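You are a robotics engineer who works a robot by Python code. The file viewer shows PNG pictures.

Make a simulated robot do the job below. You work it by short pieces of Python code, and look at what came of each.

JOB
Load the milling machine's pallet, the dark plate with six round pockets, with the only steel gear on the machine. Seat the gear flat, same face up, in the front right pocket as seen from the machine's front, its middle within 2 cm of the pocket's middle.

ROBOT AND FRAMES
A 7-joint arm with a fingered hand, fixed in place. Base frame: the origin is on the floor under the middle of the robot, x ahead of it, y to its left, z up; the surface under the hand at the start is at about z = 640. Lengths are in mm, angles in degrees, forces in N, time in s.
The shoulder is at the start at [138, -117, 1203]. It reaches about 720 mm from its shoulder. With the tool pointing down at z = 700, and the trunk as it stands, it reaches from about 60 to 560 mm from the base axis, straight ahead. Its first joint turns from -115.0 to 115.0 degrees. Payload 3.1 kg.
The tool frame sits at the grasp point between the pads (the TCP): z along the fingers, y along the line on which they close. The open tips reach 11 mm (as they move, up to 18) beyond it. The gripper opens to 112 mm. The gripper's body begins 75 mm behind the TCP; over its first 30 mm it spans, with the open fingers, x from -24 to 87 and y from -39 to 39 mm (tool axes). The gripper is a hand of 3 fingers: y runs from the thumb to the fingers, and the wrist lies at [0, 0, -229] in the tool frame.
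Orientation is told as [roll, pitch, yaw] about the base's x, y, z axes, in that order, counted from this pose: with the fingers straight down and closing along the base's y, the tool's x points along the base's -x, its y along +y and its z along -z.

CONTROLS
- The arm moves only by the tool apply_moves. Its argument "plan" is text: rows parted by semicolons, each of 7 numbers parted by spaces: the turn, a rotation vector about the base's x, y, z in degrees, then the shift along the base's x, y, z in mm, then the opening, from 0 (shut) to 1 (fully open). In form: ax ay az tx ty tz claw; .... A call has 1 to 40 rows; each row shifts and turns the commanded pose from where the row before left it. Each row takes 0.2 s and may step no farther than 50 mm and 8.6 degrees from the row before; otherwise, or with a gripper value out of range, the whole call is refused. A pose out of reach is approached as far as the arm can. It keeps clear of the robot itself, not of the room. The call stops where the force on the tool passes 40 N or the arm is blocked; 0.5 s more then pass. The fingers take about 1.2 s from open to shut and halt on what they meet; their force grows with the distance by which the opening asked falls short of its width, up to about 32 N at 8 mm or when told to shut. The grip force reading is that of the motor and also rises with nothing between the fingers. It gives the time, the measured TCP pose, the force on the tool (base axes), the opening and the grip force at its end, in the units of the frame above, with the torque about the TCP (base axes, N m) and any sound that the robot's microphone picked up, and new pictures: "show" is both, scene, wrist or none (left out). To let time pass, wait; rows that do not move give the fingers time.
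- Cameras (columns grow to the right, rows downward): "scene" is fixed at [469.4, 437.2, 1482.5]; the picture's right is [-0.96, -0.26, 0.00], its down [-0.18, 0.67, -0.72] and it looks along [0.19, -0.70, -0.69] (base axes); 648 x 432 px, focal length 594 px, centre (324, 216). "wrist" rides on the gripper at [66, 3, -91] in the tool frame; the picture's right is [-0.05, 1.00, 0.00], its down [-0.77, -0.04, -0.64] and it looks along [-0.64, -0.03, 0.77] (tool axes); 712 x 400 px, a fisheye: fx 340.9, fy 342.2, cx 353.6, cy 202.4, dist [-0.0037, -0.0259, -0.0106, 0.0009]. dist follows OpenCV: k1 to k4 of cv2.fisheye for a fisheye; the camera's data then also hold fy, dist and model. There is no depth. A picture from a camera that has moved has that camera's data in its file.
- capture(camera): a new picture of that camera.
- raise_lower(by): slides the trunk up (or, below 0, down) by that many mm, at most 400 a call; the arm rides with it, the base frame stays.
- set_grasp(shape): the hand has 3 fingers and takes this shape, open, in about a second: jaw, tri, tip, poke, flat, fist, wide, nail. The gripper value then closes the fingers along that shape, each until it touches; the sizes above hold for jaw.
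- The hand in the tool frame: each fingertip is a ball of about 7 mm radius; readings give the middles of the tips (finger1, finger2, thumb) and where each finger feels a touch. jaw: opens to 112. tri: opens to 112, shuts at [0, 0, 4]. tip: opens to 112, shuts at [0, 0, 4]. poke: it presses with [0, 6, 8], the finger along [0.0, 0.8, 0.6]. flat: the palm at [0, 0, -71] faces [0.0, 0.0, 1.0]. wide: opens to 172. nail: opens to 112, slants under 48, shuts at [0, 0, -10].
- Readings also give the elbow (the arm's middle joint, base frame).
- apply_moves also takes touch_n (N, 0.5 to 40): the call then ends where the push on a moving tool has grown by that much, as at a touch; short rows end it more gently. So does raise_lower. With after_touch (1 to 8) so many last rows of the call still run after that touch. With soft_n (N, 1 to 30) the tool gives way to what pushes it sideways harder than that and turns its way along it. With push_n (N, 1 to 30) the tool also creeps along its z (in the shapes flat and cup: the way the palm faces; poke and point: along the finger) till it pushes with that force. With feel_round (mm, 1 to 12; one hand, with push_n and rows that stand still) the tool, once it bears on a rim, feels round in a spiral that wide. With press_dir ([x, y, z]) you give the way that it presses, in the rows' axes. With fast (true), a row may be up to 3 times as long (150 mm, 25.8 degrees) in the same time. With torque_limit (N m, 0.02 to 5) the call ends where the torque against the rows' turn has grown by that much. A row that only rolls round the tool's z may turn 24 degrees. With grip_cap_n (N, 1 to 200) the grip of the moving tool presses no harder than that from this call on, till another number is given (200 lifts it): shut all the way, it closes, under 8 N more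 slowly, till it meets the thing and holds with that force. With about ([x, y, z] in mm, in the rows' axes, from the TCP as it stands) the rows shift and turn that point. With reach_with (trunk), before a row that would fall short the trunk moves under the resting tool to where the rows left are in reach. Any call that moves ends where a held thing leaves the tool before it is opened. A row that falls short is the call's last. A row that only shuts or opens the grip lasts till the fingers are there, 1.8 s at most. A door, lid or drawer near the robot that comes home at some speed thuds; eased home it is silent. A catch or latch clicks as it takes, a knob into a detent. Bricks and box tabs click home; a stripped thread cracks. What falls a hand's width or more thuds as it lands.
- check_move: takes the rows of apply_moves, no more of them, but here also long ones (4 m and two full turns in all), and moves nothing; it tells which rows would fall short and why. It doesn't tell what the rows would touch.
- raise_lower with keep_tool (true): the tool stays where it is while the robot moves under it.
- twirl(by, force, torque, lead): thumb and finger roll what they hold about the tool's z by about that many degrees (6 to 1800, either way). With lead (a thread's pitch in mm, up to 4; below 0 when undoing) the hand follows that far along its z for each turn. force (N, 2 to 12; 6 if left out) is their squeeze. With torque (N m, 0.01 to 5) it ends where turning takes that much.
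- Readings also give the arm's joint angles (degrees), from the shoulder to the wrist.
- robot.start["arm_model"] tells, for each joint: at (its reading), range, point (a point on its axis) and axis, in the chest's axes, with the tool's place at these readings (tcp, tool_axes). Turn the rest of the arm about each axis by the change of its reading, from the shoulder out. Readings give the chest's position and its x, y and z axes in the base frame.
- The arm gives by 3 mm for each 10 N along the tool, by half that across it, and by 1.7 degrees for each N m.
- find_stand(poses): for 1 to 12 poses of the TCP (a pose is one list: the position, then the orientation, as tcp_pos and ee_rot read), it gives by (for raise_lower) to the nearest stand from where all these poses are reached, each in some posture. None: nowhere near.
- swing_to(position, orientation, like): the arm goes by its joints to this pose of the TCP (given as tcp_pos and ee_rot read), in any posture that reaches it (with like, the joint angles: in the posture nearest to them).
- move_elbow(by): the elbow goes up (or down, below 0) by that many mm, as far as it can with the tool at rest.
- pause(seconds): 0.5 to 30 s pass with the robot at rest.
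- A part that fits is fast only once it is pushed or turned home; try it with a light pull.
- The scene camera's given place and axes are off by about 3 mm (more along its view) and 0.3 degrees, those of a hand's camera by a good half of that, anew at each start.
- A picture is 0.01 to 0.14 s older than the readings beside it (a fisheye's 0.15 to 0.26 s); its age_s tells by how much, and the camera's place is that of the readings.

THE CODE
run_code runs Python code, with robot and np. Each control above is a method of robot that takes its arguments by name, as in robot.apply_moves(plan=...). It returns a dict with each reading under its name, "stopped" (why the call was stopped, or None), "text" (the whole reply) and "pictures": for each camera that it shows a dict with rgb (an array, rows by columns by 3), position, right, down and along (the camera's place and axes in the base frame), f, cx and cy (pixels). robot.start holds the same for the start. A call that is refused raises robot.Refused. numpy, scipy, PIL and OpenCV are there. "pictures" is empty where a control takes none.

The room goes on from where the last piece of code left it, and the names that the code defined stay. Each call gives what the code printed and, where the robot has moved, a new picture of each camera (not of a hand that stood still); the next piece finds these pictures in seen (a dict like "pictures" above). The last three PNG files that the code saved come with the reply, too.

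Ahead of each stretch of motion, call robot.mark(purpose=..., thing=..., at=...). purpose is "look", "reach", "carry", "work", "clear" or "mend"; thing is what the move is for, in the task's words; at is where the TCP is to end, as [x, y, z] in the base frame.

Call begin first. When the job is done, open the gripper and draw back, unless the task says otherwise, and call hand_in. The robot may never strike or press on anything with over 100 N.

Request:
begin()

```text
The code runs in /workdir/runs/start0.
t: 0.0
tcp_pos: [452.6, -227.0, 1088.3]
ee_rot: [0.1, 0.1, -0.1]
wrist_force: [1.0, -1.2, -1.2]
wrist_torque: [-0.02, -0.02, 0.02]
finger_gap: 111.9
grasp_force: 0.0
shape: jaw
fingertips: [[9.9, 61.6, 5.2], [-9.7, 62.2, 4.7], [0.7, -63.2, 3.6]]
joint angles: [56.3, -37.1, 24.7, 101.1, 0.0, 54.2, -109.2]
elbow: [259.5, -156.5, 1422.5]
trunk travel left (down, up): [-800.0, 190.0]
chest position: [1.6, -0.4, 1222.4]
chest axes: [[1.0, -0.0002, -0.0011], [0.0002, 1.0, 0.0005], [0.0011, -0.0005, 1.0]]
at 0 s; pictures: scene, wrist
```

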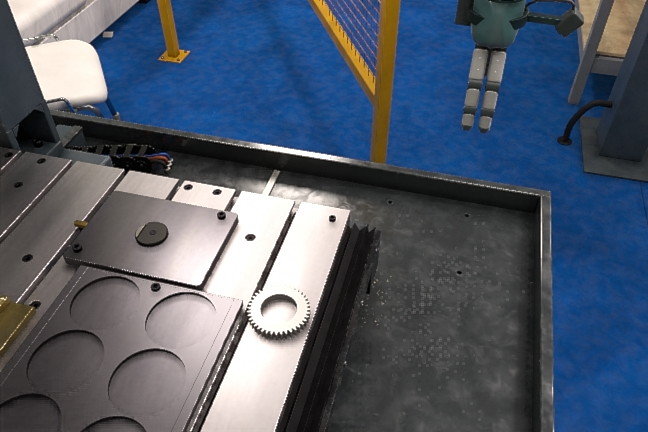

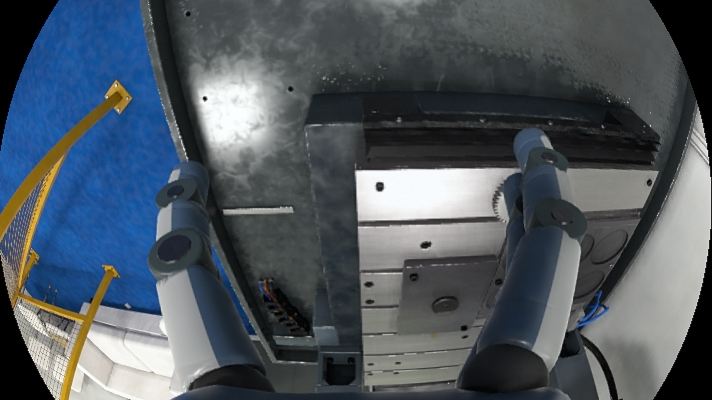

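```python
import numpy as np, cv2
from PIL import Image
s=robot.start
print(s.keys())
print(s['text'])
print(s['arm_model'])
for k,v in s['pictures'].items():
    print(k,{a:(b if a!='rgb' else b.shape) for a,b in v.items()})
sc=s['pictures']['scene']; wr=s['pictures']['wrist']
Image.fromarray(sc['rgb']).resize((1944,1296),Image.BICUBIC).save('sc.png')
Image.fromarray(wr['rgb']).resize((2136,1200),Image.BICUBIC).save('wr.png')
```

```text
dict_keys(['stopped', 'text', 't', 'tcp_pos', 'ee_rot', 'wrist_force', 'wrist_torque', 'finger_gap', 'grasp_force', 'shape', 'fingertips', 'joint angles', 'elbow', 'trunk travel left (down, up)', 'chest position', 'chest axes', 'pictures', 'arm_model'])
t: 0.0
tcp_pos: [452.6, -227.0, 1088.3]
ee_rot: [0.1, 0.1, -0.1]
wrist_force: [1.0, -1.2, -1.2]
wrist_torque: [-0.02, -0.02, 0.02]
finger_gap: 111.9
grasp_force: 0.0
shape: jaw
fingertips: [[9.9, 61.6, 5.2], [-9.7, 62.2, 4.7], [0.7, -63.2, 3.6]]
joint angles: [56.3, -37.1, 24.7, 101.1, 0.0, 54.2, -109.2]
elbow: [259.5, -156.5, 1422.5]
trunk travel left (down, up): [-800.0, 190.0]
chest position: [1.6, -0.4, 1222.4]
chest axes: [[1.0, -0.0002, -0.0011], [0.0002, 1.0, 0.0005], [0.0011, -0.0005, 1.0]]
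{'at': [56.33, -37.11, 24.7, 101.06, 0.0, 54.24, -109.21], 'range': [[-112.0, 112.0], [-135.0, 135.0], [-18.0, 155.0], [2.0, 147.0], [-164.0, 164.0], [-115.0, 115.0], [-172.0, 172.0]], 'point': [[58.8, 0.6, -99.8], [136.3, -115.9, -19.7], [136.3, -115.9, 0.3], [257.6, -158.2, 200.5], [331.8, -184.0, 185.2], [450.2, -225.4, 95.1], [450.3, -225.4, 25.1]], 'axis': [[0.0011, -0.0005, -1.0], [0.0011, -0.0005, -1.0], [0.3293, 0.9442, -0.0001], [0.3293, 0.9442, -0.0001], [0.7669, -0.2676, -0.5834], [0.3293, 0.9442, -0.0002], [0.001, -0.0006, -1.0]], 'slides': [False, False, False, False, False, False, False], 'tcp': [450.5, -225.5, -133.6], 'tool_axes': [[-1.0, 0.0002, -0.001], [0.0002, 1.0, -0.0006], [0.001, -0.0006, -1.0]]}
scene {'position': array([ 469.4,  437.2, 1482.5]), 'right': array([-0.9648, -0.263 ,  0.    ]), 'down': array([-0.1821,  0.6682, -0.7213]), 'along': array([ 0.1897, -0.6959, -0.6926]), 'f': 593.5, 'cx': 324.0, 'cy': 216.0, 'age_s': 0.071, 'rgb': (432, 648, 3)}
wrist {'position': array([ 386.4, -223.3, 1178. ]), 'right': array([ 0.0481,  0.9989, -0.001 ]), 'down': array([ 0.771 , -0.0365,  0.6357]), 'along': array([ 0.6349, -0.0313, -0.7719]), 'f': 340.9, 'cx': 353.6, 'cy': 202.4, 'fy': 342.2, 'dist': array([-0.0037, -0.0259, -0.0106,  0.0009]), 'model': 'fisheye', 'age_s': 0.203, 'rgb': (400, 712, 3)}
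at 0 s; pictures: sc.png
```

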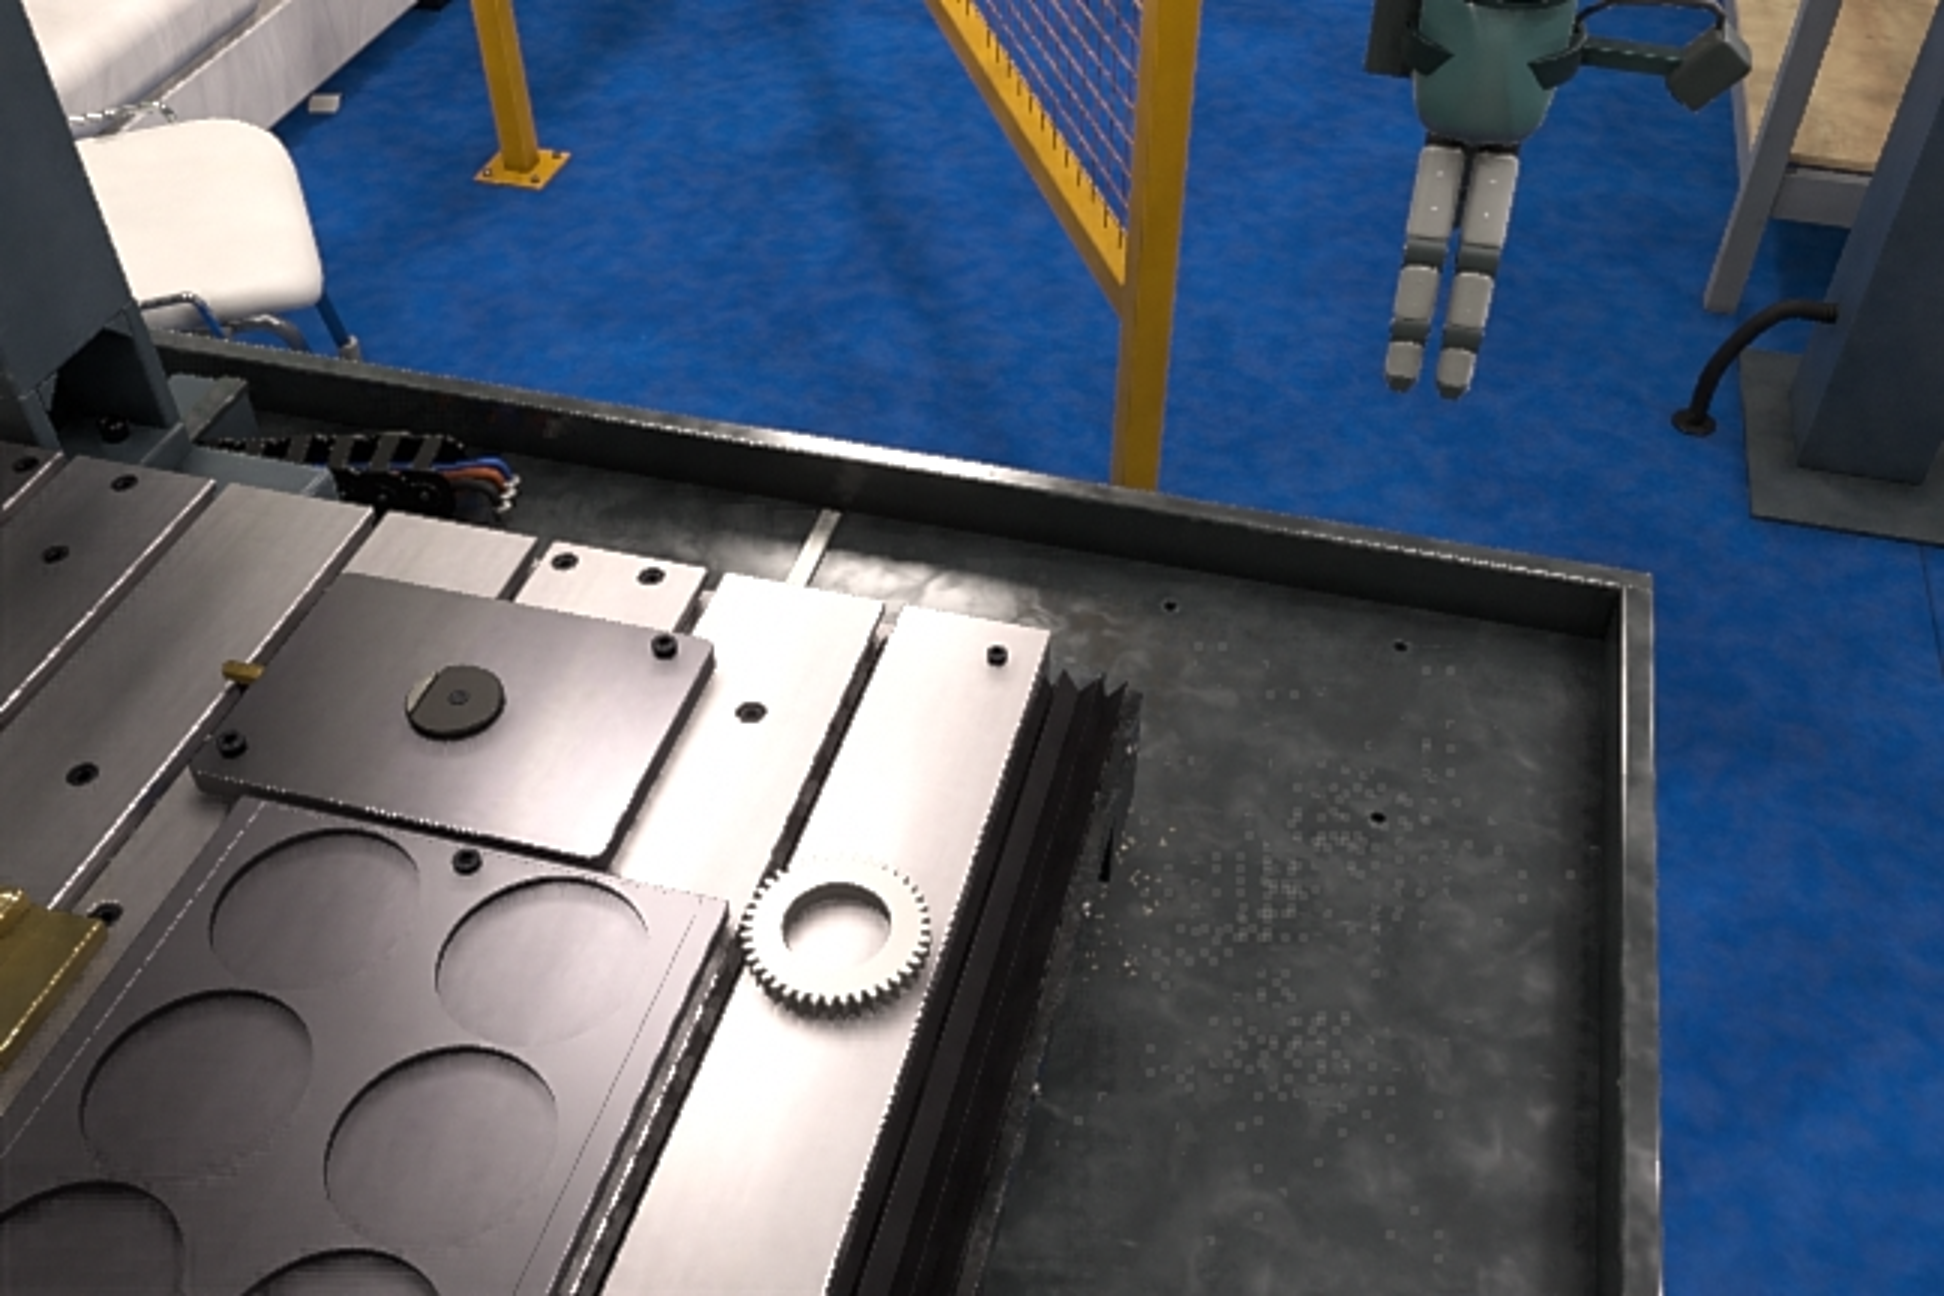

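View /workdir/runs/start0/wr.png

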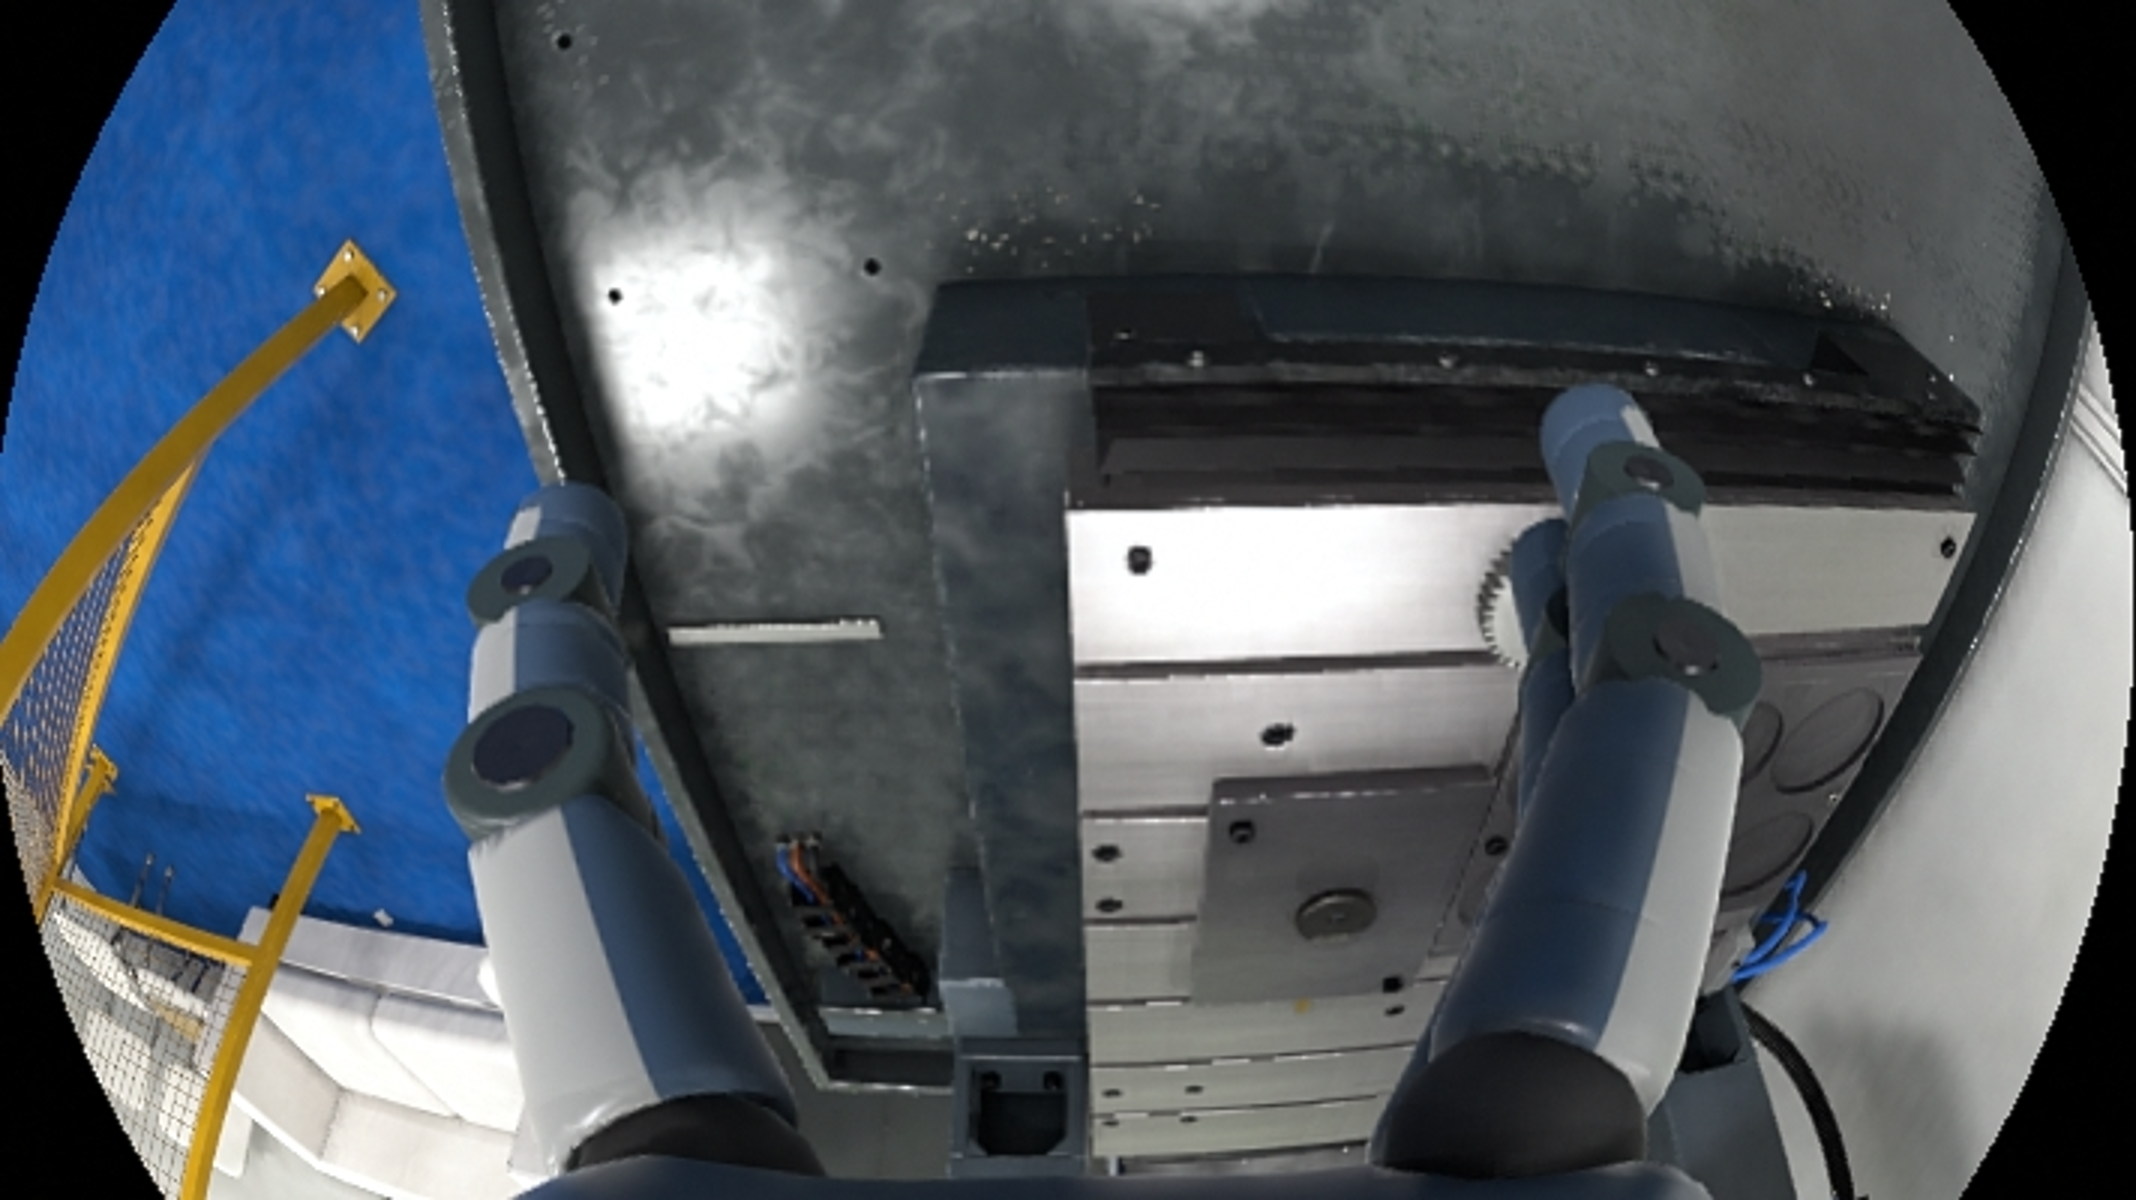

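```python
def ray(c,u,v):
    if c.get('model')=='fisheye':
        K=np.array([[c['f'],0,c['cx']],[0,c['fy'],c['cy']],[0,0,1.]])
        xd=(u-c['cx'])/c['f']; yd=(v-c['cy'])/c['fy']; td=np.hypot(xd,yd); th=td; k=c['dist']
        for _ in range(20):
            f=th*(1+k[0]*th**2+k[1]*th**4+k[2]*th**6+k[3]*th**8)-td
            th-=f/(1+3*k[0]*th**2+5*k[1]*th**4+7*k[2]*th**6+9*k[3]*th**8)
        d=np.array([np.sin(th)*xd/max(td,1e-9),np.sin(th)*yd/max(td,1e-9),np.cos(th)])
    else:
        d=np.array([(u-c['cx'])/c['f'],(v-c['cy'])/c['f'],1.])
    d=d[0]*np.array(c['right'])+d[1]*np.array(c['down'])+d[2]*np.array(c['along'])
    return np.array(c['position'],float),d/np.linalg.norm(d)
def proj(c,P):
    P=np.atleast_2d(P)-np.array(c['position'])
    x=P@np.array(c['right']);y=P@np.array(c['down']);z=P@np.array(c['along'])
    if c.get('model')=='fisheye':
        r=np.hypot(x,y);th=np.arctan2(r,z);k=c['dist']
        td=th*(1+k[0]*th**2+k[1]*th**4+k[2]*th**6+k[3]*th**8)
        return np.c_[c['cx']+c['f']*td*x/r,c['cy']+c['fy']*td*y/r]
    return np.c_[c['cx']+c['f']*x/z,c['cy']+c['f']*y/z]
def tri(*rs):
    A=np.zeros((3,3));b=np.zeros(3)
    for o,d in rs:
        M=np.eye(3)-np.outer(d,d);A+=M;b+=M@o
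    p=np.linalg.solve(A,b)
    return p,[np.linalg.norm(np.cross(p-o,d)) for o,d in rs]
def onz(c,u,v,z):
    o,d=ray(c,u,v);return o+d*(z-o[2])/d[2]
f3=lambda p:((p[0]+.5)/3-.5,(p[1]+.5)/3-.5)
pairs={'cornerscrew':((996,655),(1139,560)),'screw2':((750,712),(1277,735)),'platescrew':((664,646),(1241,831)),'platec':((458,697),(1338,915)),'ps2':((231,743),(1392,985)),'palscrew':((466,861),(1495,847)),'corner':((1049,630),(1068,512)),'s3':((651,576),(1106,853)),'s4':((564,561),(1109,905)),'c2':((903,606),(1076,665))}
for k,(a,b) in pairs.items():
    p,e=tri(ray(sc,*f3(a)),ray(wr,*f3(b)));print(k,p.round(1),np.round(e,1))
Image.fromarray(sc['rgb'][260:360,220:340]).resize((1200,1000),Image.BICUBIC).save('g.png')
```

```text
cornerscrew [ 633.3 -203.5  845.7] [2.3 2.3]
screw2 [ 743.4 -135.9  841.8] [2.8 2.8]
platescrew [ 793.7 -151.9  860.2] [2.6 2.6]
platec [875.5 -88.9 862.8] [2.3 2.3]
ps2 [969.2 -35.5 860.3] [3.6 3.6]
palscrew [829.8  -2.  855.7] [3.8 3.8]
corner [ 611.4 -231.5  842.7] [1.6 1.6]
s3 [ 831.8 -219.9  841.1] [3. 3.]
s4 [ 882.7 -219.   841.1] [3. 3.]
c2 [ 691.9 -231.   842.3] [2.8 2.8]
at 0 s; pictures: g.png
```

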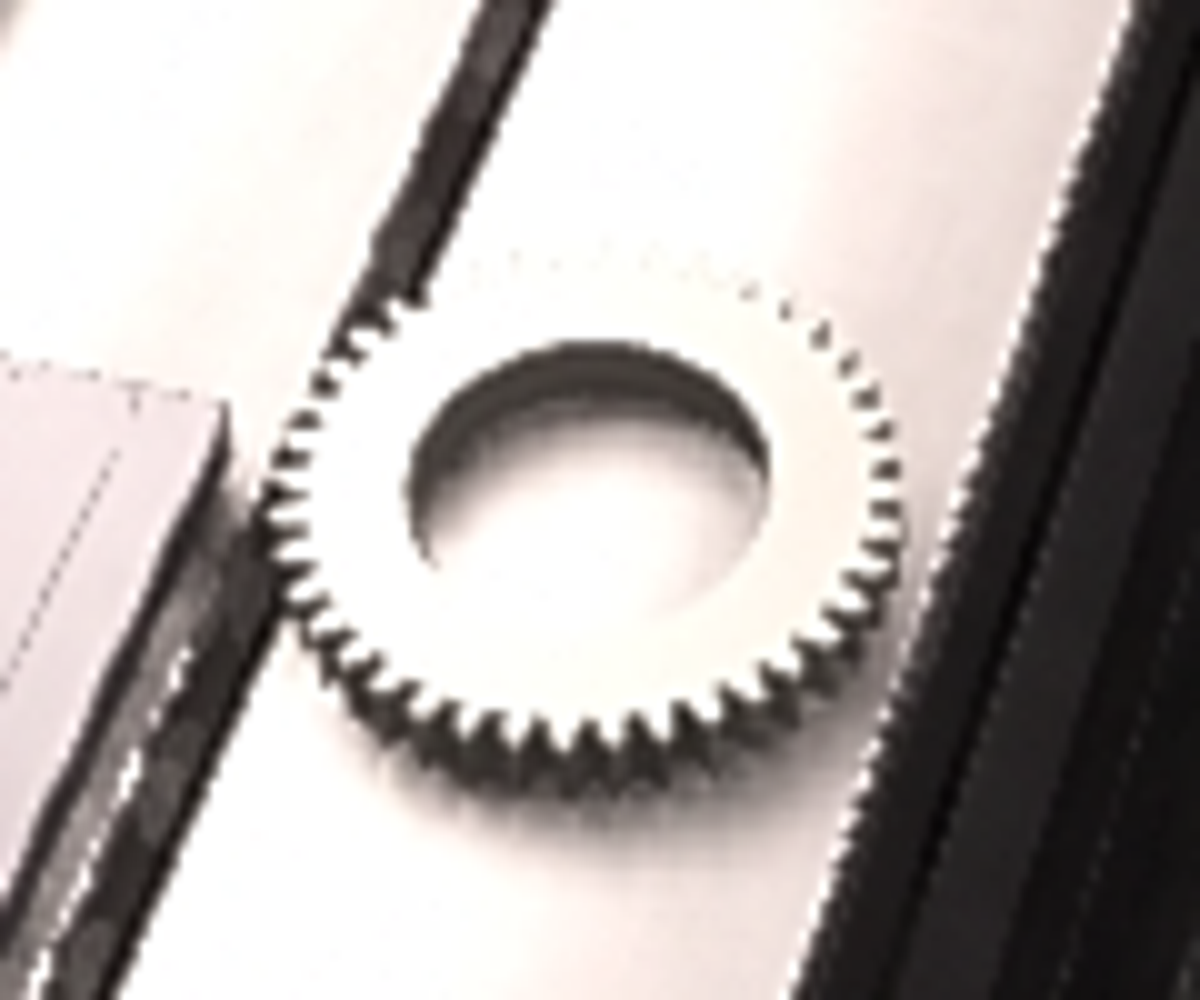

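```python
def fitc(P):
    P=np.array(P)[:,:2];A=np.c_[2*P,np.ones(len(P))];s=np.linalg.lstsq(A,(P**2).sum(1),rcond=None)[0]
    r=np.sqrt(s[2]+s[0]**2+s[1]**2);return s[:2].round(1),round(r,1),(np.linalg.norm(P-s[:2],axis=1)-r).round(1)
g10=lambda p:(220+(p[0]+.5)/10-.5,260+(p[1]+.5)/10-.5)
bore=[(590,340),(405,490),(770,470),(435,570),(680,605),(470,385),(720,380)]
tips=[(268,520),(285,600),(365,690),(470,735),(565,752),(660,740),(755,705),(830,645),(885,570),(902,490),(890,410),(830,320),(420,295),(335,360),(600,248)]
for z in (850,854,858):
    print(z,fitc([onz(sc,*g10(p),z) for p in bore]),fitc([onz(sc,*g10(p),z) for p in tips]))
for z in (850,854,858): print(z,onz(sc,*g10((590,340)),z))
print(onz(sc,*g10((590,402)),842))
pk=[(437,975),(470,912),(560,877),(620,890),(648,930),(610,1010),(520,1045),(455,1020)]
pk2=[(325,1165),(370,1075),(460,1045),(535,1070),(557,1120),(510,1205),(400,1245),(340,1215)]
pk3=[(210,930),(250,860),(340,828),(400,845),(418,885),(290,992),(225,970)]
for q in (pk,pk2,pk3): print(fitc([onz(sc,*f3(p),853) for p in q]))
def topview(c,z,x0,x1,y0,y1,s=3):
    xs=np.arange(x1,x0,-1/s);ys=np.arange(y1,y0,-1/s)
    Y,X=np.meshgrid(ys,xs);uv=proj(c,np.c_[X.ravel(),Y.ravel(),np.full(X.size,z)]).astype(np.float32)
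    im=cv2.remap(c['rgb'],uv[:,0].reshape(X.shape),uv[:,1].reshape(X.shape),cv2.INTER_CUBIC)
    for x in range(int(np.ceil(x0/50)*50),x1,50):
        cv2.line(im,(0,int((x1-x)*s)),(15,int((x1-x)*s)),(255,0,0),1);cv2.putText(im,str(x),(17,int((x1-x)*s)+4),0,.5,(255,0,0),1)
    for y in range(int(np.ceil(y0/50)*50),y1,50):
        cv2.line(im,(int((y1-y)*s),0),(int((y1-y)*s),15),(255,0,0),1);cv2.putText(im,str(y),(int((y1-y)*s)-15,30),0,.5,(255,0,0),1)
    return im
Image.fromarray(np.hstack([topview(sc,853,550,1050,-260,350,1.6),topview(wr,853,550,1050,-260,350,1.6)])).save('top.png')
```

```text
850 (array([654.7, -13. ]), np.float64(23.9), array([ 0.1,  0.3,  0.1,  0. , -0.2, -0.5,  0.1])) (array([654.5, -11.9]), np.float64(41.6), array([ 0.5,  0.7,  0.2, -0.6, -0. , -0.2, -0. , -0.4,  0.1,  0. ,  0.3,
        0.7, -0.6, -0.3, -0.5]))
854 (array([653.6, -10.1]), np.float64(23.8), array([ 0.1,  0.3,  0.1,  0. , -0.2, -0.5,  0.1])) (array([653.4,  -9.1]), np.float64(41.4), array([ 0.5,  0.7,  0.2, -0.6, -0. , -0.2, -0. , -0.4,  0.1,  0. ,  0.3,
        0.7, -0.6, -0.3, -0.5]))
858 (array([652.4,  -7.3]), np.float64(23.6), array([ 0.1,  0.3,  0.1,  0. , -0.2, -0.5,  0.1])) (array([652.2,  -6.2]), np.float64(41.1), array([ 0.5,  0.7,  0.2, -0.6, -0. , -0.2, -0. , -0.4,  0.1,  0. ,  0.3,
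        0.7, -0.6, -0.3, -0.5]))
850 [662.15241742 -35.81816268 850.        ]
854 [660.9334298  -32.82674347 854.        ]
858 [659.71444218 -29.83532426 858.        ]
[661.20512806 -31.62932315 842.        ]
(array([770.6,  38.8]), np.float64(44.7), array([ 0.4, -0.8, -0.9,  1.1,  0.9, -1.8,  0.3,  0.7]))
(array([772. , 131.1]), np.float64(44.8), array([-0.7,  0.8, -1.1,  0.3,  0.9, -1.2,  0.5,  0.4]))
(array([879.9,  40.5]), np.float64(45.3), array([-0.6,  0. ,  0.2,  0.6, -0.8,  0.4,  0.2]))
at 0 s; pictures: top.png
```

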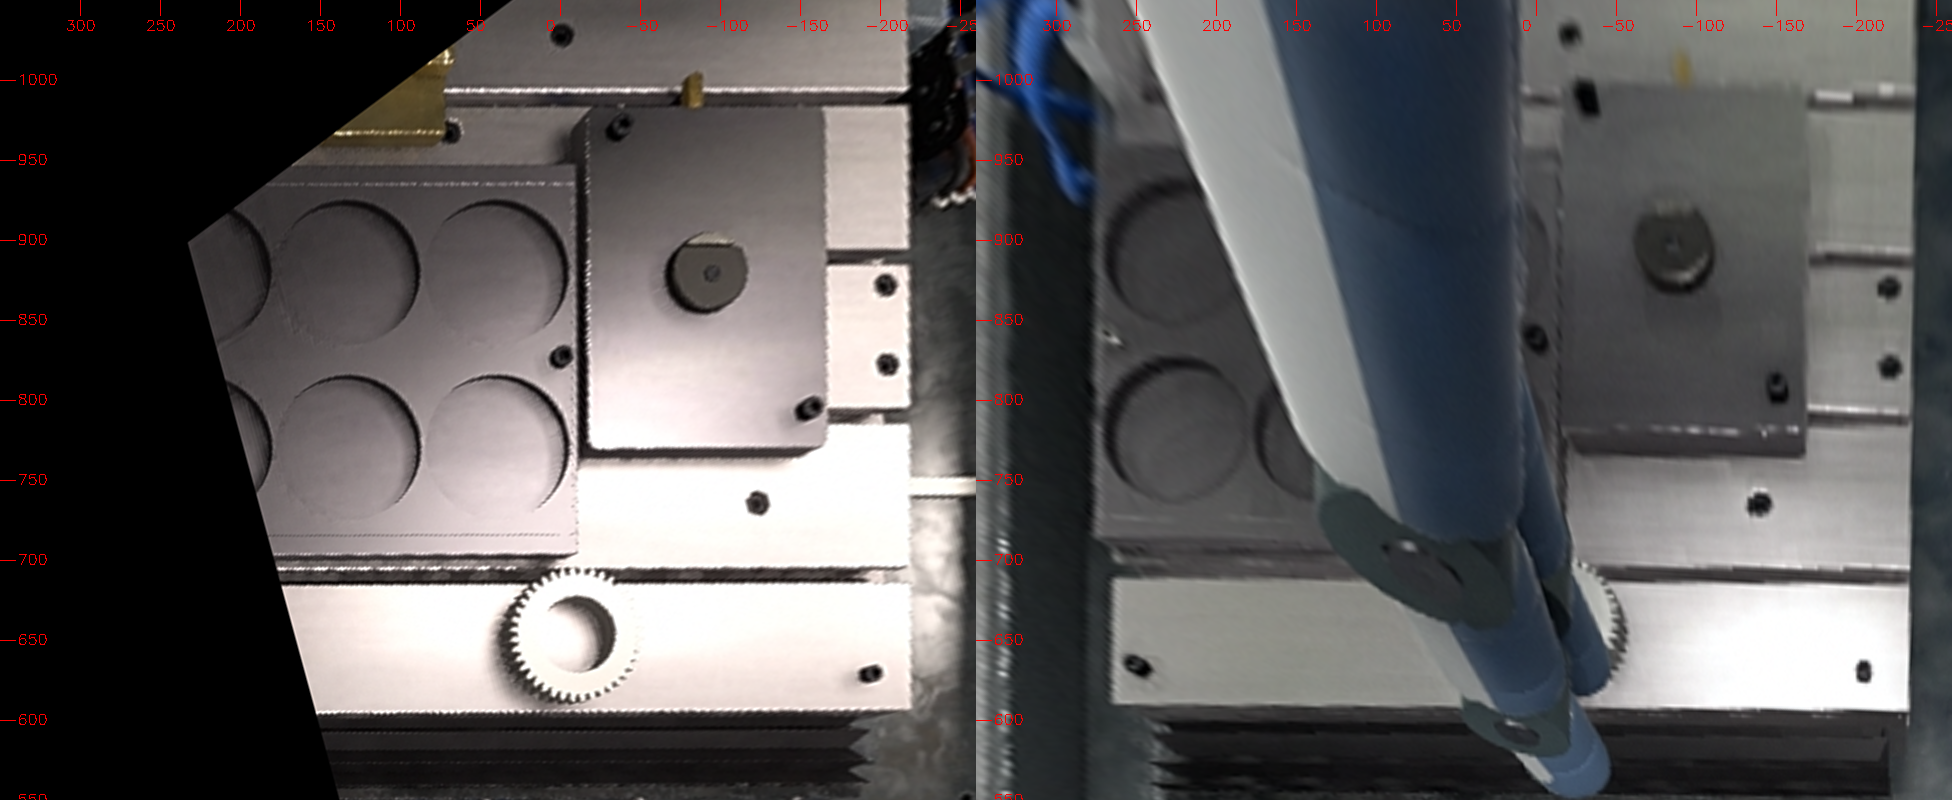

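```python
for yaw in (0,-12):
  for t in (0,15,20,24,26,28,30,32,35):
    poses=[[653,-9,852,0,-t,yaw],[771,39,856,0,-t,yaw],[771,39,885,0,-t,yaw]]
    try:
        r=robot.find_stand(poses=poses);print(yaw,t,r['text'])
    except Exception as e: print(yaw,t,'ERR',e)
Image.fromarray(sc['rgb'][230:400,40:280]).resize((1680,1190),Image.BICUBIC).save('p.png')
```

```text
0 0 by: None
0 15 by: None
0 20 by: None
0 24 by: None
0 26 by: None
0 28 by: None
0 30 by: None
0 32 by: None
0 35 by: None
-12 0 by: None
-12 15 by: None
-12 20 by: None
-12 24 by: None
-12 26 by: None
-12 28 by: None
-12 30 by: None
-12 32 by: None
-12 35 by: None
at 0 s; pictures: scene, wrist, p.png
```

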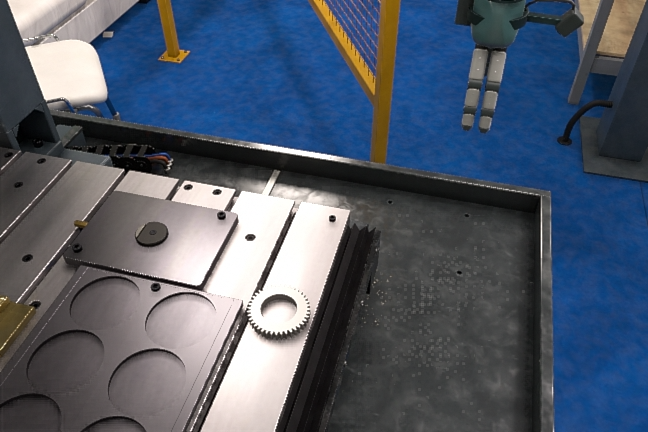

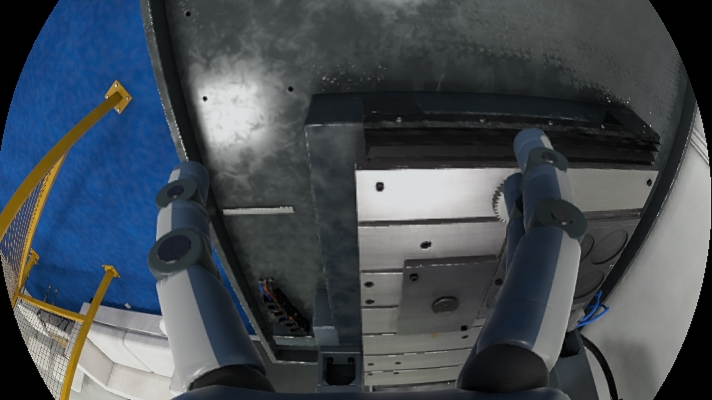

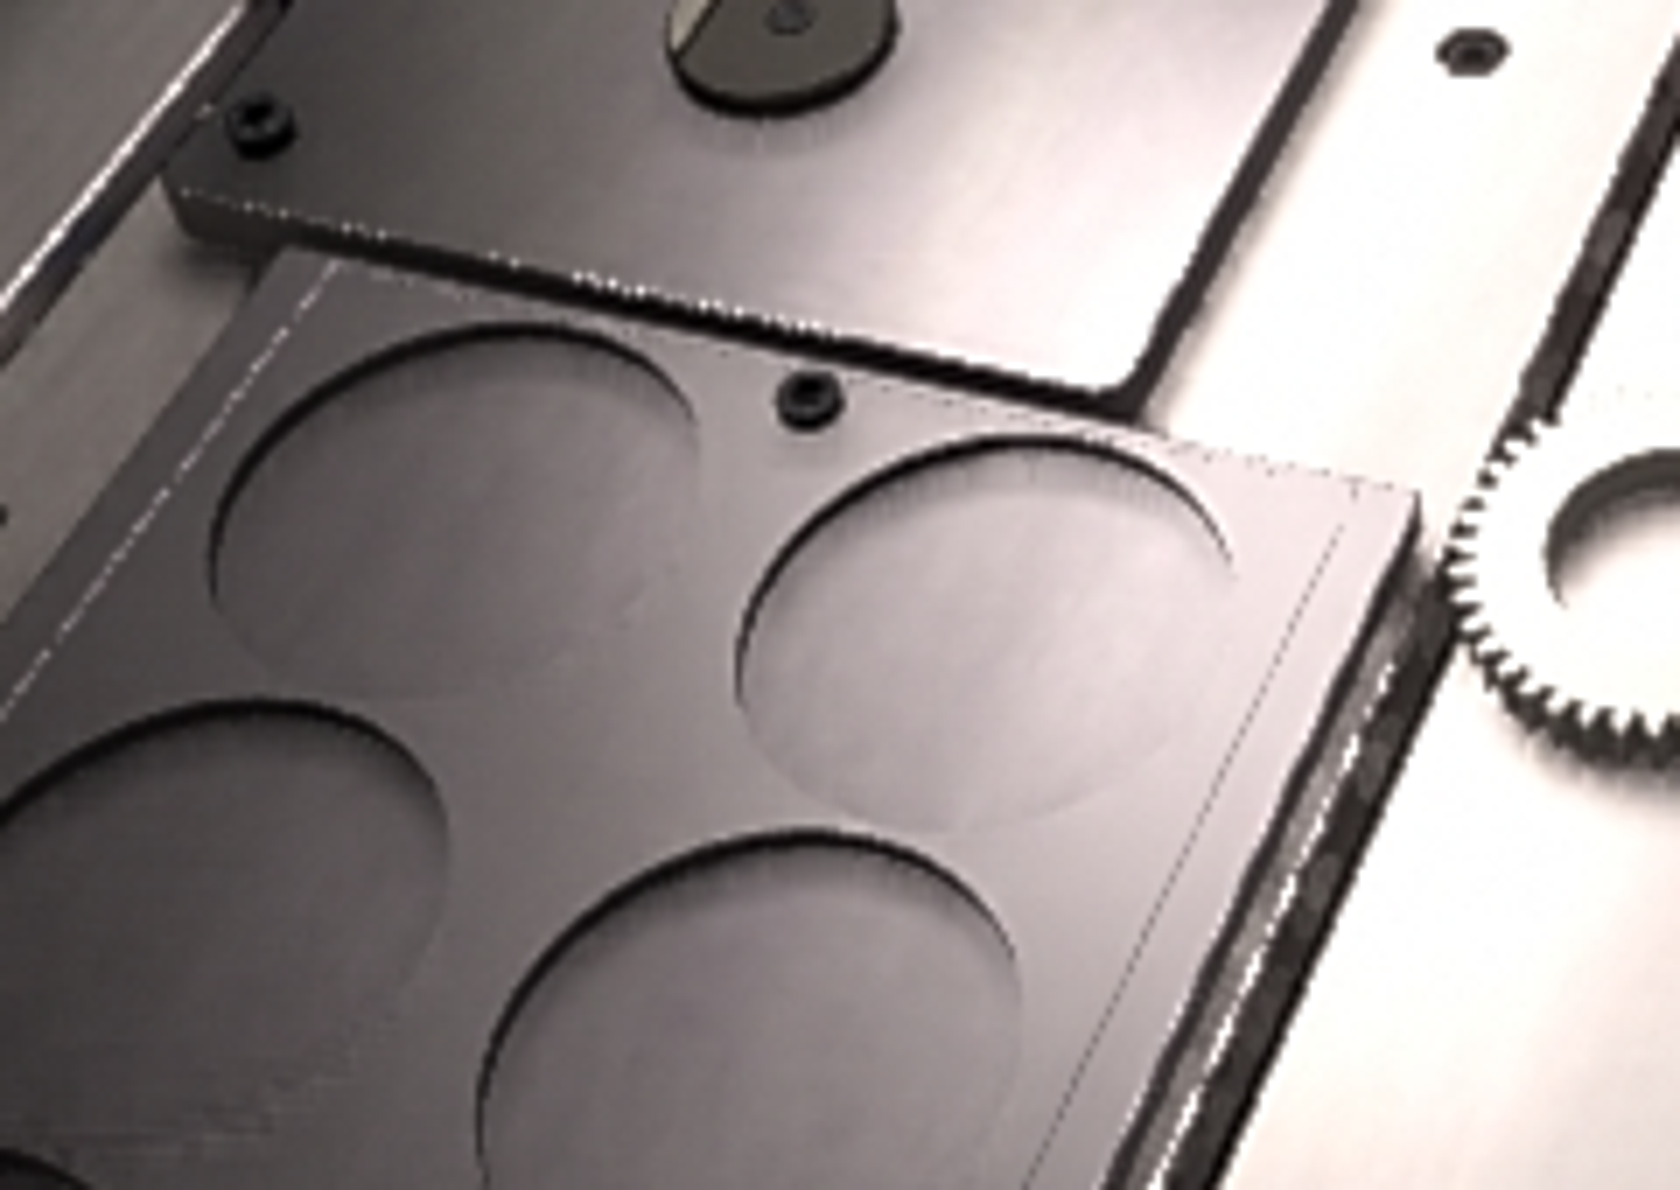

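```python
from scipy.spatial.transform import Rotation as Rot
for P in ([653,-9,852],[700,20,856],[740,39,856],[771,39,856]):
  out=[]
  for t in (0,10,20,30,35,40,45,50,60,70):
    r=robot.find_stand(poses=[P+[0,-t,0]]);out.append((t,r['by']))
  print(P,out)
p0=np.array(s['tcp_pos'])
for t in (28,32,36,45):
    d=np.array([771,39,856])-p0
    r=robot.check_move(plan=f"0 {-t} 0 {d[0]} {d[1]} {d[2]} 1");print(t,r['text'])
```

```text
[653, -9, 852] [(0, None), (10, None), (20, -100.0), (30, -100.0), (35, -100.0), (40, -100.0), (45, -100.0), (50, -100.0), (60, -100.0), (70, -100.0)]
[700, 20, 856] [(0, None), (10, None), (20, None), (30, None), (35, -100.0), (40, -200.0), (45, -200.0), (50, -200.0), (60, -200.0), (70, -200.0)]
[740, 39, 856] [(0, None), (10, None), (20, None), (30, None), (35, None), (40, None), (45, None), (50, -200.0), (60, -200.0), (70, -300.0)]
[771, 39, 856] [(0, None), (10, None), (20, None), (30, None), (35, None), (40, None), (45, None), (50, None), (60, None), (70, -300.0)]
28 would fall short: row 1 (row 1: the arm can't take that pose from this posture; short by 38.0 mm and 2.0 degrees; the last pose is in reach with the trunk moved by -100.0 mm; with reach_with the robot looks for a place from which the rows are in reach)
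fingertips at the last pose, as now bent (base frame): [[764.0, 102.0, 847.0], [781.0, 102.0, 857.0], [772.0, -23.0, 853.0]]
32 would fall short: row 1 (row 1: the arm can't take that pose from this posture; short by 22.0 mm and 1.0 degrees; the last pose is in reach with the trunk moved by -150.0 mm; with reach_with the robot looks for a place from which the rows are in reach)
fingertips at the last pose, as now bent (base frame): [[764.0, 102.0, 847.0], [781.0, 102.0, 857.0], [772.0, -23.0, 853.0]]
36 would fall short: row 1 (row 1: the arm can't take that pose from this posture; short by 8.0 mm and 1.0 degrees; the last pose is in reach with the trunk moved by -50.0 mm; with reach_with the robot looks for a place from which the rows are in reach)
fingertips at the last pose, as now bent (base frame): [[765.0, 102.0, 846.0], [781.0, 102.0, 858.0], [772.0, -23.0, 853.0]]
45 every row is in reach
fingertips at the last pose, as now bent (base frame): [[767.0, 102.0, 846.0], [781.0, 102.0, 860.0], [773.0, -23.0, 853.0]]
at 0 s; pictures: scene, wrist
```

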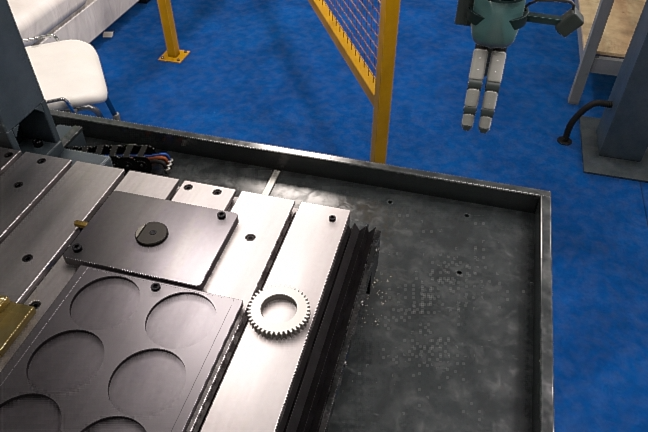

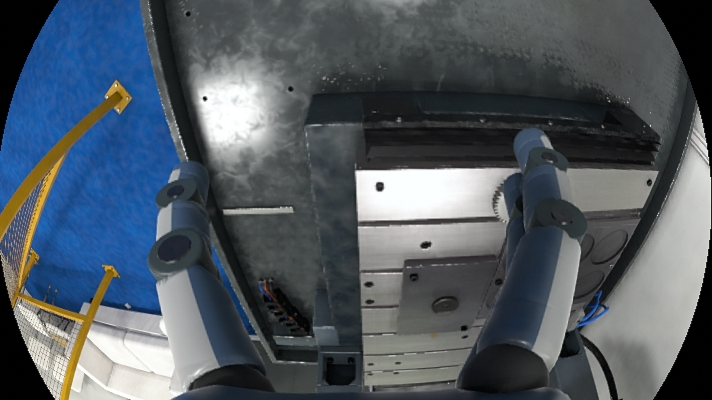

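```python
def rv(t,yaw=0): return Rot.from_euler('xyz',[0,-t,yaw],degrees=True).as_rotvec(degrees=True)
for yaw in (0,-10):
  for t in (20,22,24,25,26,27,28,29,30,31):
    d=np.array([771,39,858])-p0
    r=robot.check_move(plan=" ".join(f"{x:.2f}" for x in [*rv(t,yaw),*d,1]));print(yaw,t,r['text'].split('\n')[0][75:230])
am=s['arm_model']
def fk(q):
    T=np.eye(4);pts=[]
    for i in range(7):
        a=np.array(am['axis'][i]);p=np.array(am['point'][i])
        pts.append((T@np.r_[p,1])[:3])
        R=Rot.from_rotvec(a/np.linalg.norm(a)*np.radians(q[i]-am['at'][i])).as_matrix()
        M=np.eye(4);M[:3,:3]=R;M[:3,3]=p-R@p;T=T@M
    return (T@np.r_[am['tcp'],1])[:3],T[:3,:3]@np.array(am['tool_axes']).T,np.array(pts)
for q4 in (2,10,20,30,40,50):
    q=[0,0,90,q4,0,0,-90];p,R,pts=fk(q);print(q4,np.linalg.norm(pts[5]-pts[2]).round(1),pts[[2,3,5]].round(0).tolist())
```

```text
0 20 ure; short by 72.0 mm and 3.0 degrees; no clear posture reaches the last pose from here; it does with the tool turned by [0.0, -30.0, 0.0] degrees about th
0 22 ure; short by 63.0 mm and 3.0 degrees; no clear posture reaches the last pose from here; it does with the tool turned by [0.0, -30.0, 0.0] degrees about th
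0 24 ure; short by 54.0 mm and 2.0 degrees; no clear posture reaches the last pose from here; it does with the tool turned by [0.0, -30.0, 0.0] degrees about th
0 25 ure; short by 49.0 mm and 2.0 degrees; no clear posture reaches the last pose from here; it does with the tool turned by [0.0, -30.0, 0.0] degrees about th
0 26 ure; short by 46.0 mm and 2.0 degrees; no clear posture reaches the last pose from here; it does with the tool turned by [0.0, -30.0, 0.0] degrees about th
0 27 ure; short by 41.0 mm and 2.0 degrees; the last pose is in reach with the trunk moved by -150.0 mm; with reach_with the robot looks for a place from which 
0 28 ure; short by 37.0 mm and 2.0 degrees; the last pose is in reach with the trunk moved by -100.0 mm; with reach_with the robot looks for a place from which 
0 29 ure; short by 33.0 mm and 2.0 degrees; the last pose is in reach with the trunk moved by -100.0 mm; with reach_with the robot looks for a place from which 
0 30 ure; short by 29.0 mm and 2.0 degrees; the last pose is in reach with the trunk moved by -100.0 mm; with reach_with the robot looks for a place from which 
0 31 ure; short by 25.0 mm and 2.0 degrees; the last pose is in reach with the trunk moved by -50.0 mm; with reach_with the robot looks for a place from which t
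-10 20 ure; short by 73.0 mm and 3.0 degrees; no clear posture reaches the last pose from here; it does with the tool turned by [-5.0, -30.0, 0.0] degrees about t
-10 22 ure; short by 65.0 mm and 3.0 degrees; no clear posture reaches the last pose from here; it does with the tool turned by [16.0, -24.0, 8.0] degrees about t
-10 24 ure; short by 57.0 mm and 3.0 degrees; no clear posture reaches the last pose from here; it does with the tool turned by [15.0, -24.0, 9.0] degrees about t
-10 25 ure; short by 52.0 mm and 3.0 degrees; no clear posture reaches the last pose from here; it does with the tool turned by [15.0, -24.0, 9.0] degrees about t
-10 26 ure; short by 48.0 mm and 3.0 degrees; no clear posture reaches the last pose from here; it does with the tool turned by [15.0, -24.0, 9.0] degrees about t
-10 27 ure; short by 44.0 mm and 3.0 degrees; no clear posture reaches the last pose from here; it does with the tool turned by [15.0, -24.0, 10.0] degrees about 
-10 28 ure; short by 40.0 mm and 2.0 degrees; the last pose is in reach with the trunk moved by -150.0 mm; with reach_with the robot looks for a place from which 
-10 29 ure; short by 36.0 mm and 2.0 degrees; the last pose is in reach with the trunk moved by -100.0 mm; with reach_with the robot looks for a place from which 
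-10 30 ure; short by 32.0 mm and 2.0 degrees; the last pose is in reach with the trunk moved by -100.0 mm; with reach_with the robot looks for a place from which 
-10 31 ure; short by 28.0 mm and 2.0 degrees; the last pose is in reach with the trunk moved by -100.0 mm; with reach_with the robot looks for a place from which 
2 463.8 [[199.0, 1.0, 0.0], [434.0, 1.0, -33.0], [662.0, 1.0, -7.0]]
10 466.7 [[199.0, 1.0, 0.0], [434.0, 1.0, -33.0], [664.0, 1.0, -39.0]]
20 467.3 [[199.0, 1.0, 0.0], [434.0, 1.0, -33.0], [659.0, 0.0, -79.0]]
30 464.2 [[199.0, 1.0, 0.0], [434.0, 1.0, -33.0], [648.0, 0.0, -117.0]]
40 457.6 [[199.0, 1.0, 0.0], [434.0, 1.0, -33.0], [630.0, 0.0, -153.0]]
50 447.6 [[199.0, 1.0, 0.0], [434.0, 1.0, -33.0], [606.0, 0.0, -185.0]]
at 0 s; pictures: scene, wrist
```

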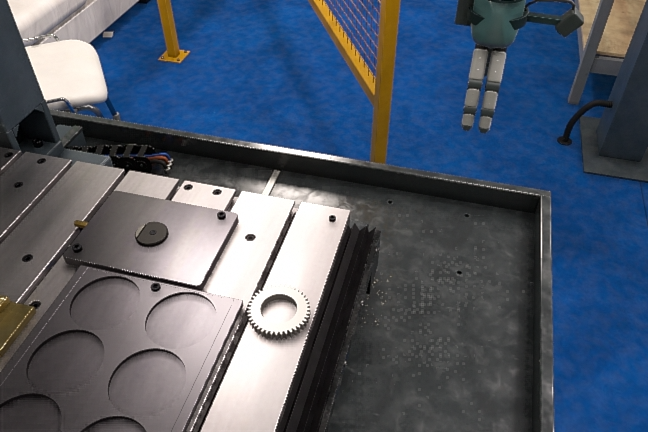

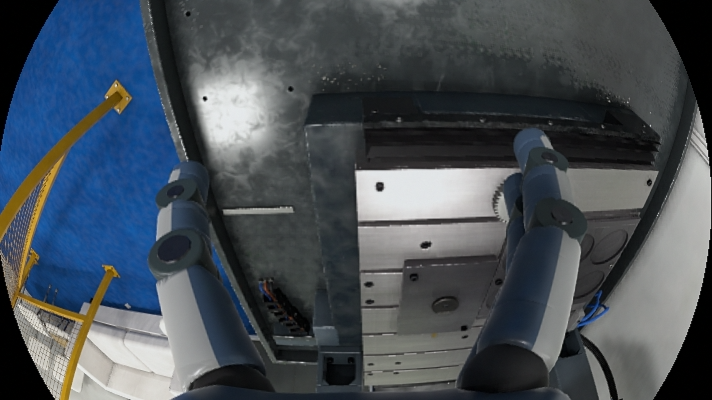

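```python
robot.mark(purpose="reach",thing="steel gear",at=[651,-9,855])
r=robot.set_grasp(shape="tip");print(r['text'])
```

```text
t: 0.9
tcp_pos: [452.7, -226.7, 1088.5]
ee_rot: [0.2, 0.1, -0.1]
wrist_force: [-0.1, 0.9, -0.7]
wrist_torque: [-0.03, 0.01, 0.02]
finger_gap: 111.9
grasp_force: 0.1
shape: tip
fingertips: [[9.9, 61.6, 5.2], [-9.7, 62.2, 4.7], [0.7, -63.2, 3.6]]
joint angles: [56.3, -37.1, 24.7, 101.0, 0.0, 54.4, -109.2]
elbow: [259.5, -156.5, 1422.5]
trunk travel left (down, up): [-800.0, 190.0]
chest position: [1.6, -0.4, 1222.4]
chest axes: [[1.0, 0.0, -0.0011], [0.0, 1.0, 0.0005], [0.0011, -0.0005, 1.0]]
at 1 s; pictures: scene, wrist
```

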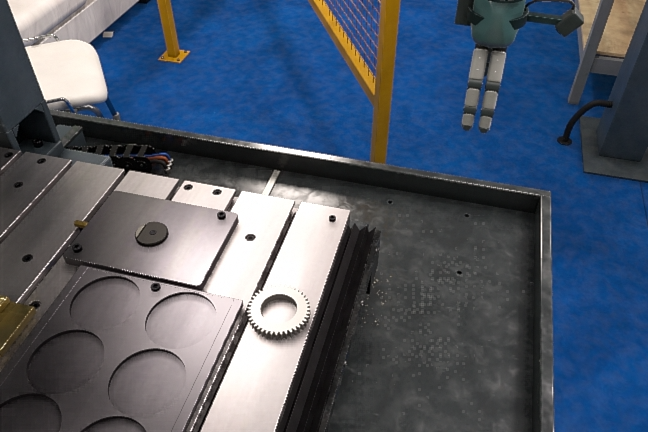

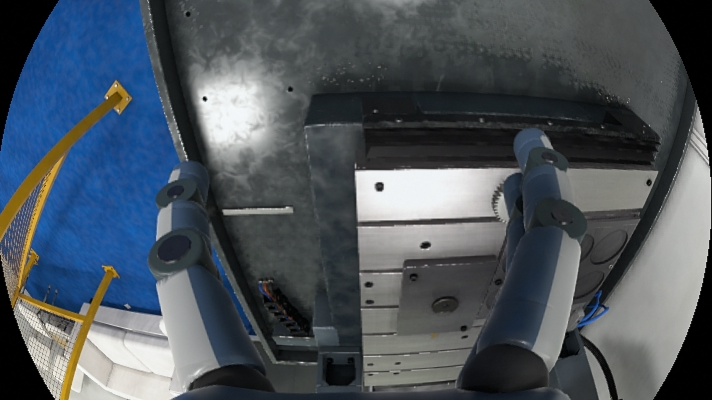

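```python
robot.mark(purpose="reach",thing="steel gear",at=[615,-12,915])
r=robot.raise_lower(by=-150);print(r['text'])
w1=robot.capture(camera="wrist")['pictures']['wrist']
def Rof(e): return Rot.from_euler('xyz',e,degrees=True)
def rows(pa,Ra,pb,Rb,n,g0,g1,ease=True,bulge=(0,0,0)):
    u=np.linspace(0,1,n+1)
    if ease: u=0.5*u+0.5*(3*u**2-2*u**3)
    w=(Rb*Ra.inv()).as_rotvec(degrees=True);P=[np.array(pa)+(np.array(pb)-pa)*a+np.array(bulge)*4*a*(1-a) for a in u]
    return [[*(w*(u[i+1]-u[i])),*(P[i+1]-P[i]),g0+(g1-g0)*u[i+1]] for i in range(n)]
def plan(rs): return "; ".join(" ".join(f"{x:.3f}" for x in r) for r in rs)
pc=np.array(r['tcp_pos']);Rc=Rof(r['ee_rot'])
pl=plan(rows(pc,Rc,[615,-12,915],Rof([0,-30,0]),8,1,0.92))
print(robot.check_move(plan=pl)['text'])
for t in (28,29,30,31,32):
  for z in (858,885):
    print(t,z,robot.check_move(plan=plan(rows(pc,Rc,[615,-12,915],Rof([0,-t,0]),1,1,1)+rows([615,-12,915],Rof([0,-t,0]),[771,39,z],Rof([0,-t,0]),1,1,1)))['text'].split('\n')[0])
```

```text
t: 3.2
tcp_pos: [451.5, -227.8, 938.9]
ee_rot: [0.2, 0.1, -0.1]
wrist_force: [0.4, 0.5, 0.3]
wrist_torque: [0.01, 0.0, 0.0]
finger_gap: 111.9
grasp_force: 0.1
shape: tip
fingertips: [[9.9, 61.6, 5.2], [-9.7, 62.2, 4.7], [0.7, -63.2, 3.6]]
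joint angles: [56.4, -37.1, 24.8, 101.0, 0.0, 54.2, -109.3]
elbow: [257.9, -159.2, 1276.5]
trunk travel left (down, up): [-650.0, 340.0]
chest position: [0.3, -0.8, 1073.5]
chest axes: [[1.0, 0.0, -0.0011], [0.0, 1.0, 0.0005], [0.0011, -0.0005, 1.0]]
every row is in reach
fingertips at the last pose, as now bent (base frame): [[609.0, 52.0, 905.0], [626.0, 52.0, 915.0], [617.0, -73.0, 912.0]]
28 858 every row is in reach
28 885 every row is in reach
29 858 every row is in reach
29 885 every row is in reach
30 858 every row is in reach
30 885 every row is in reach
31 858 every row is in reach
31 885 every row is in reach
32 858 every row is in reach
32 885 every row is in reach
at 3 s; pictures: scene, wrist
```

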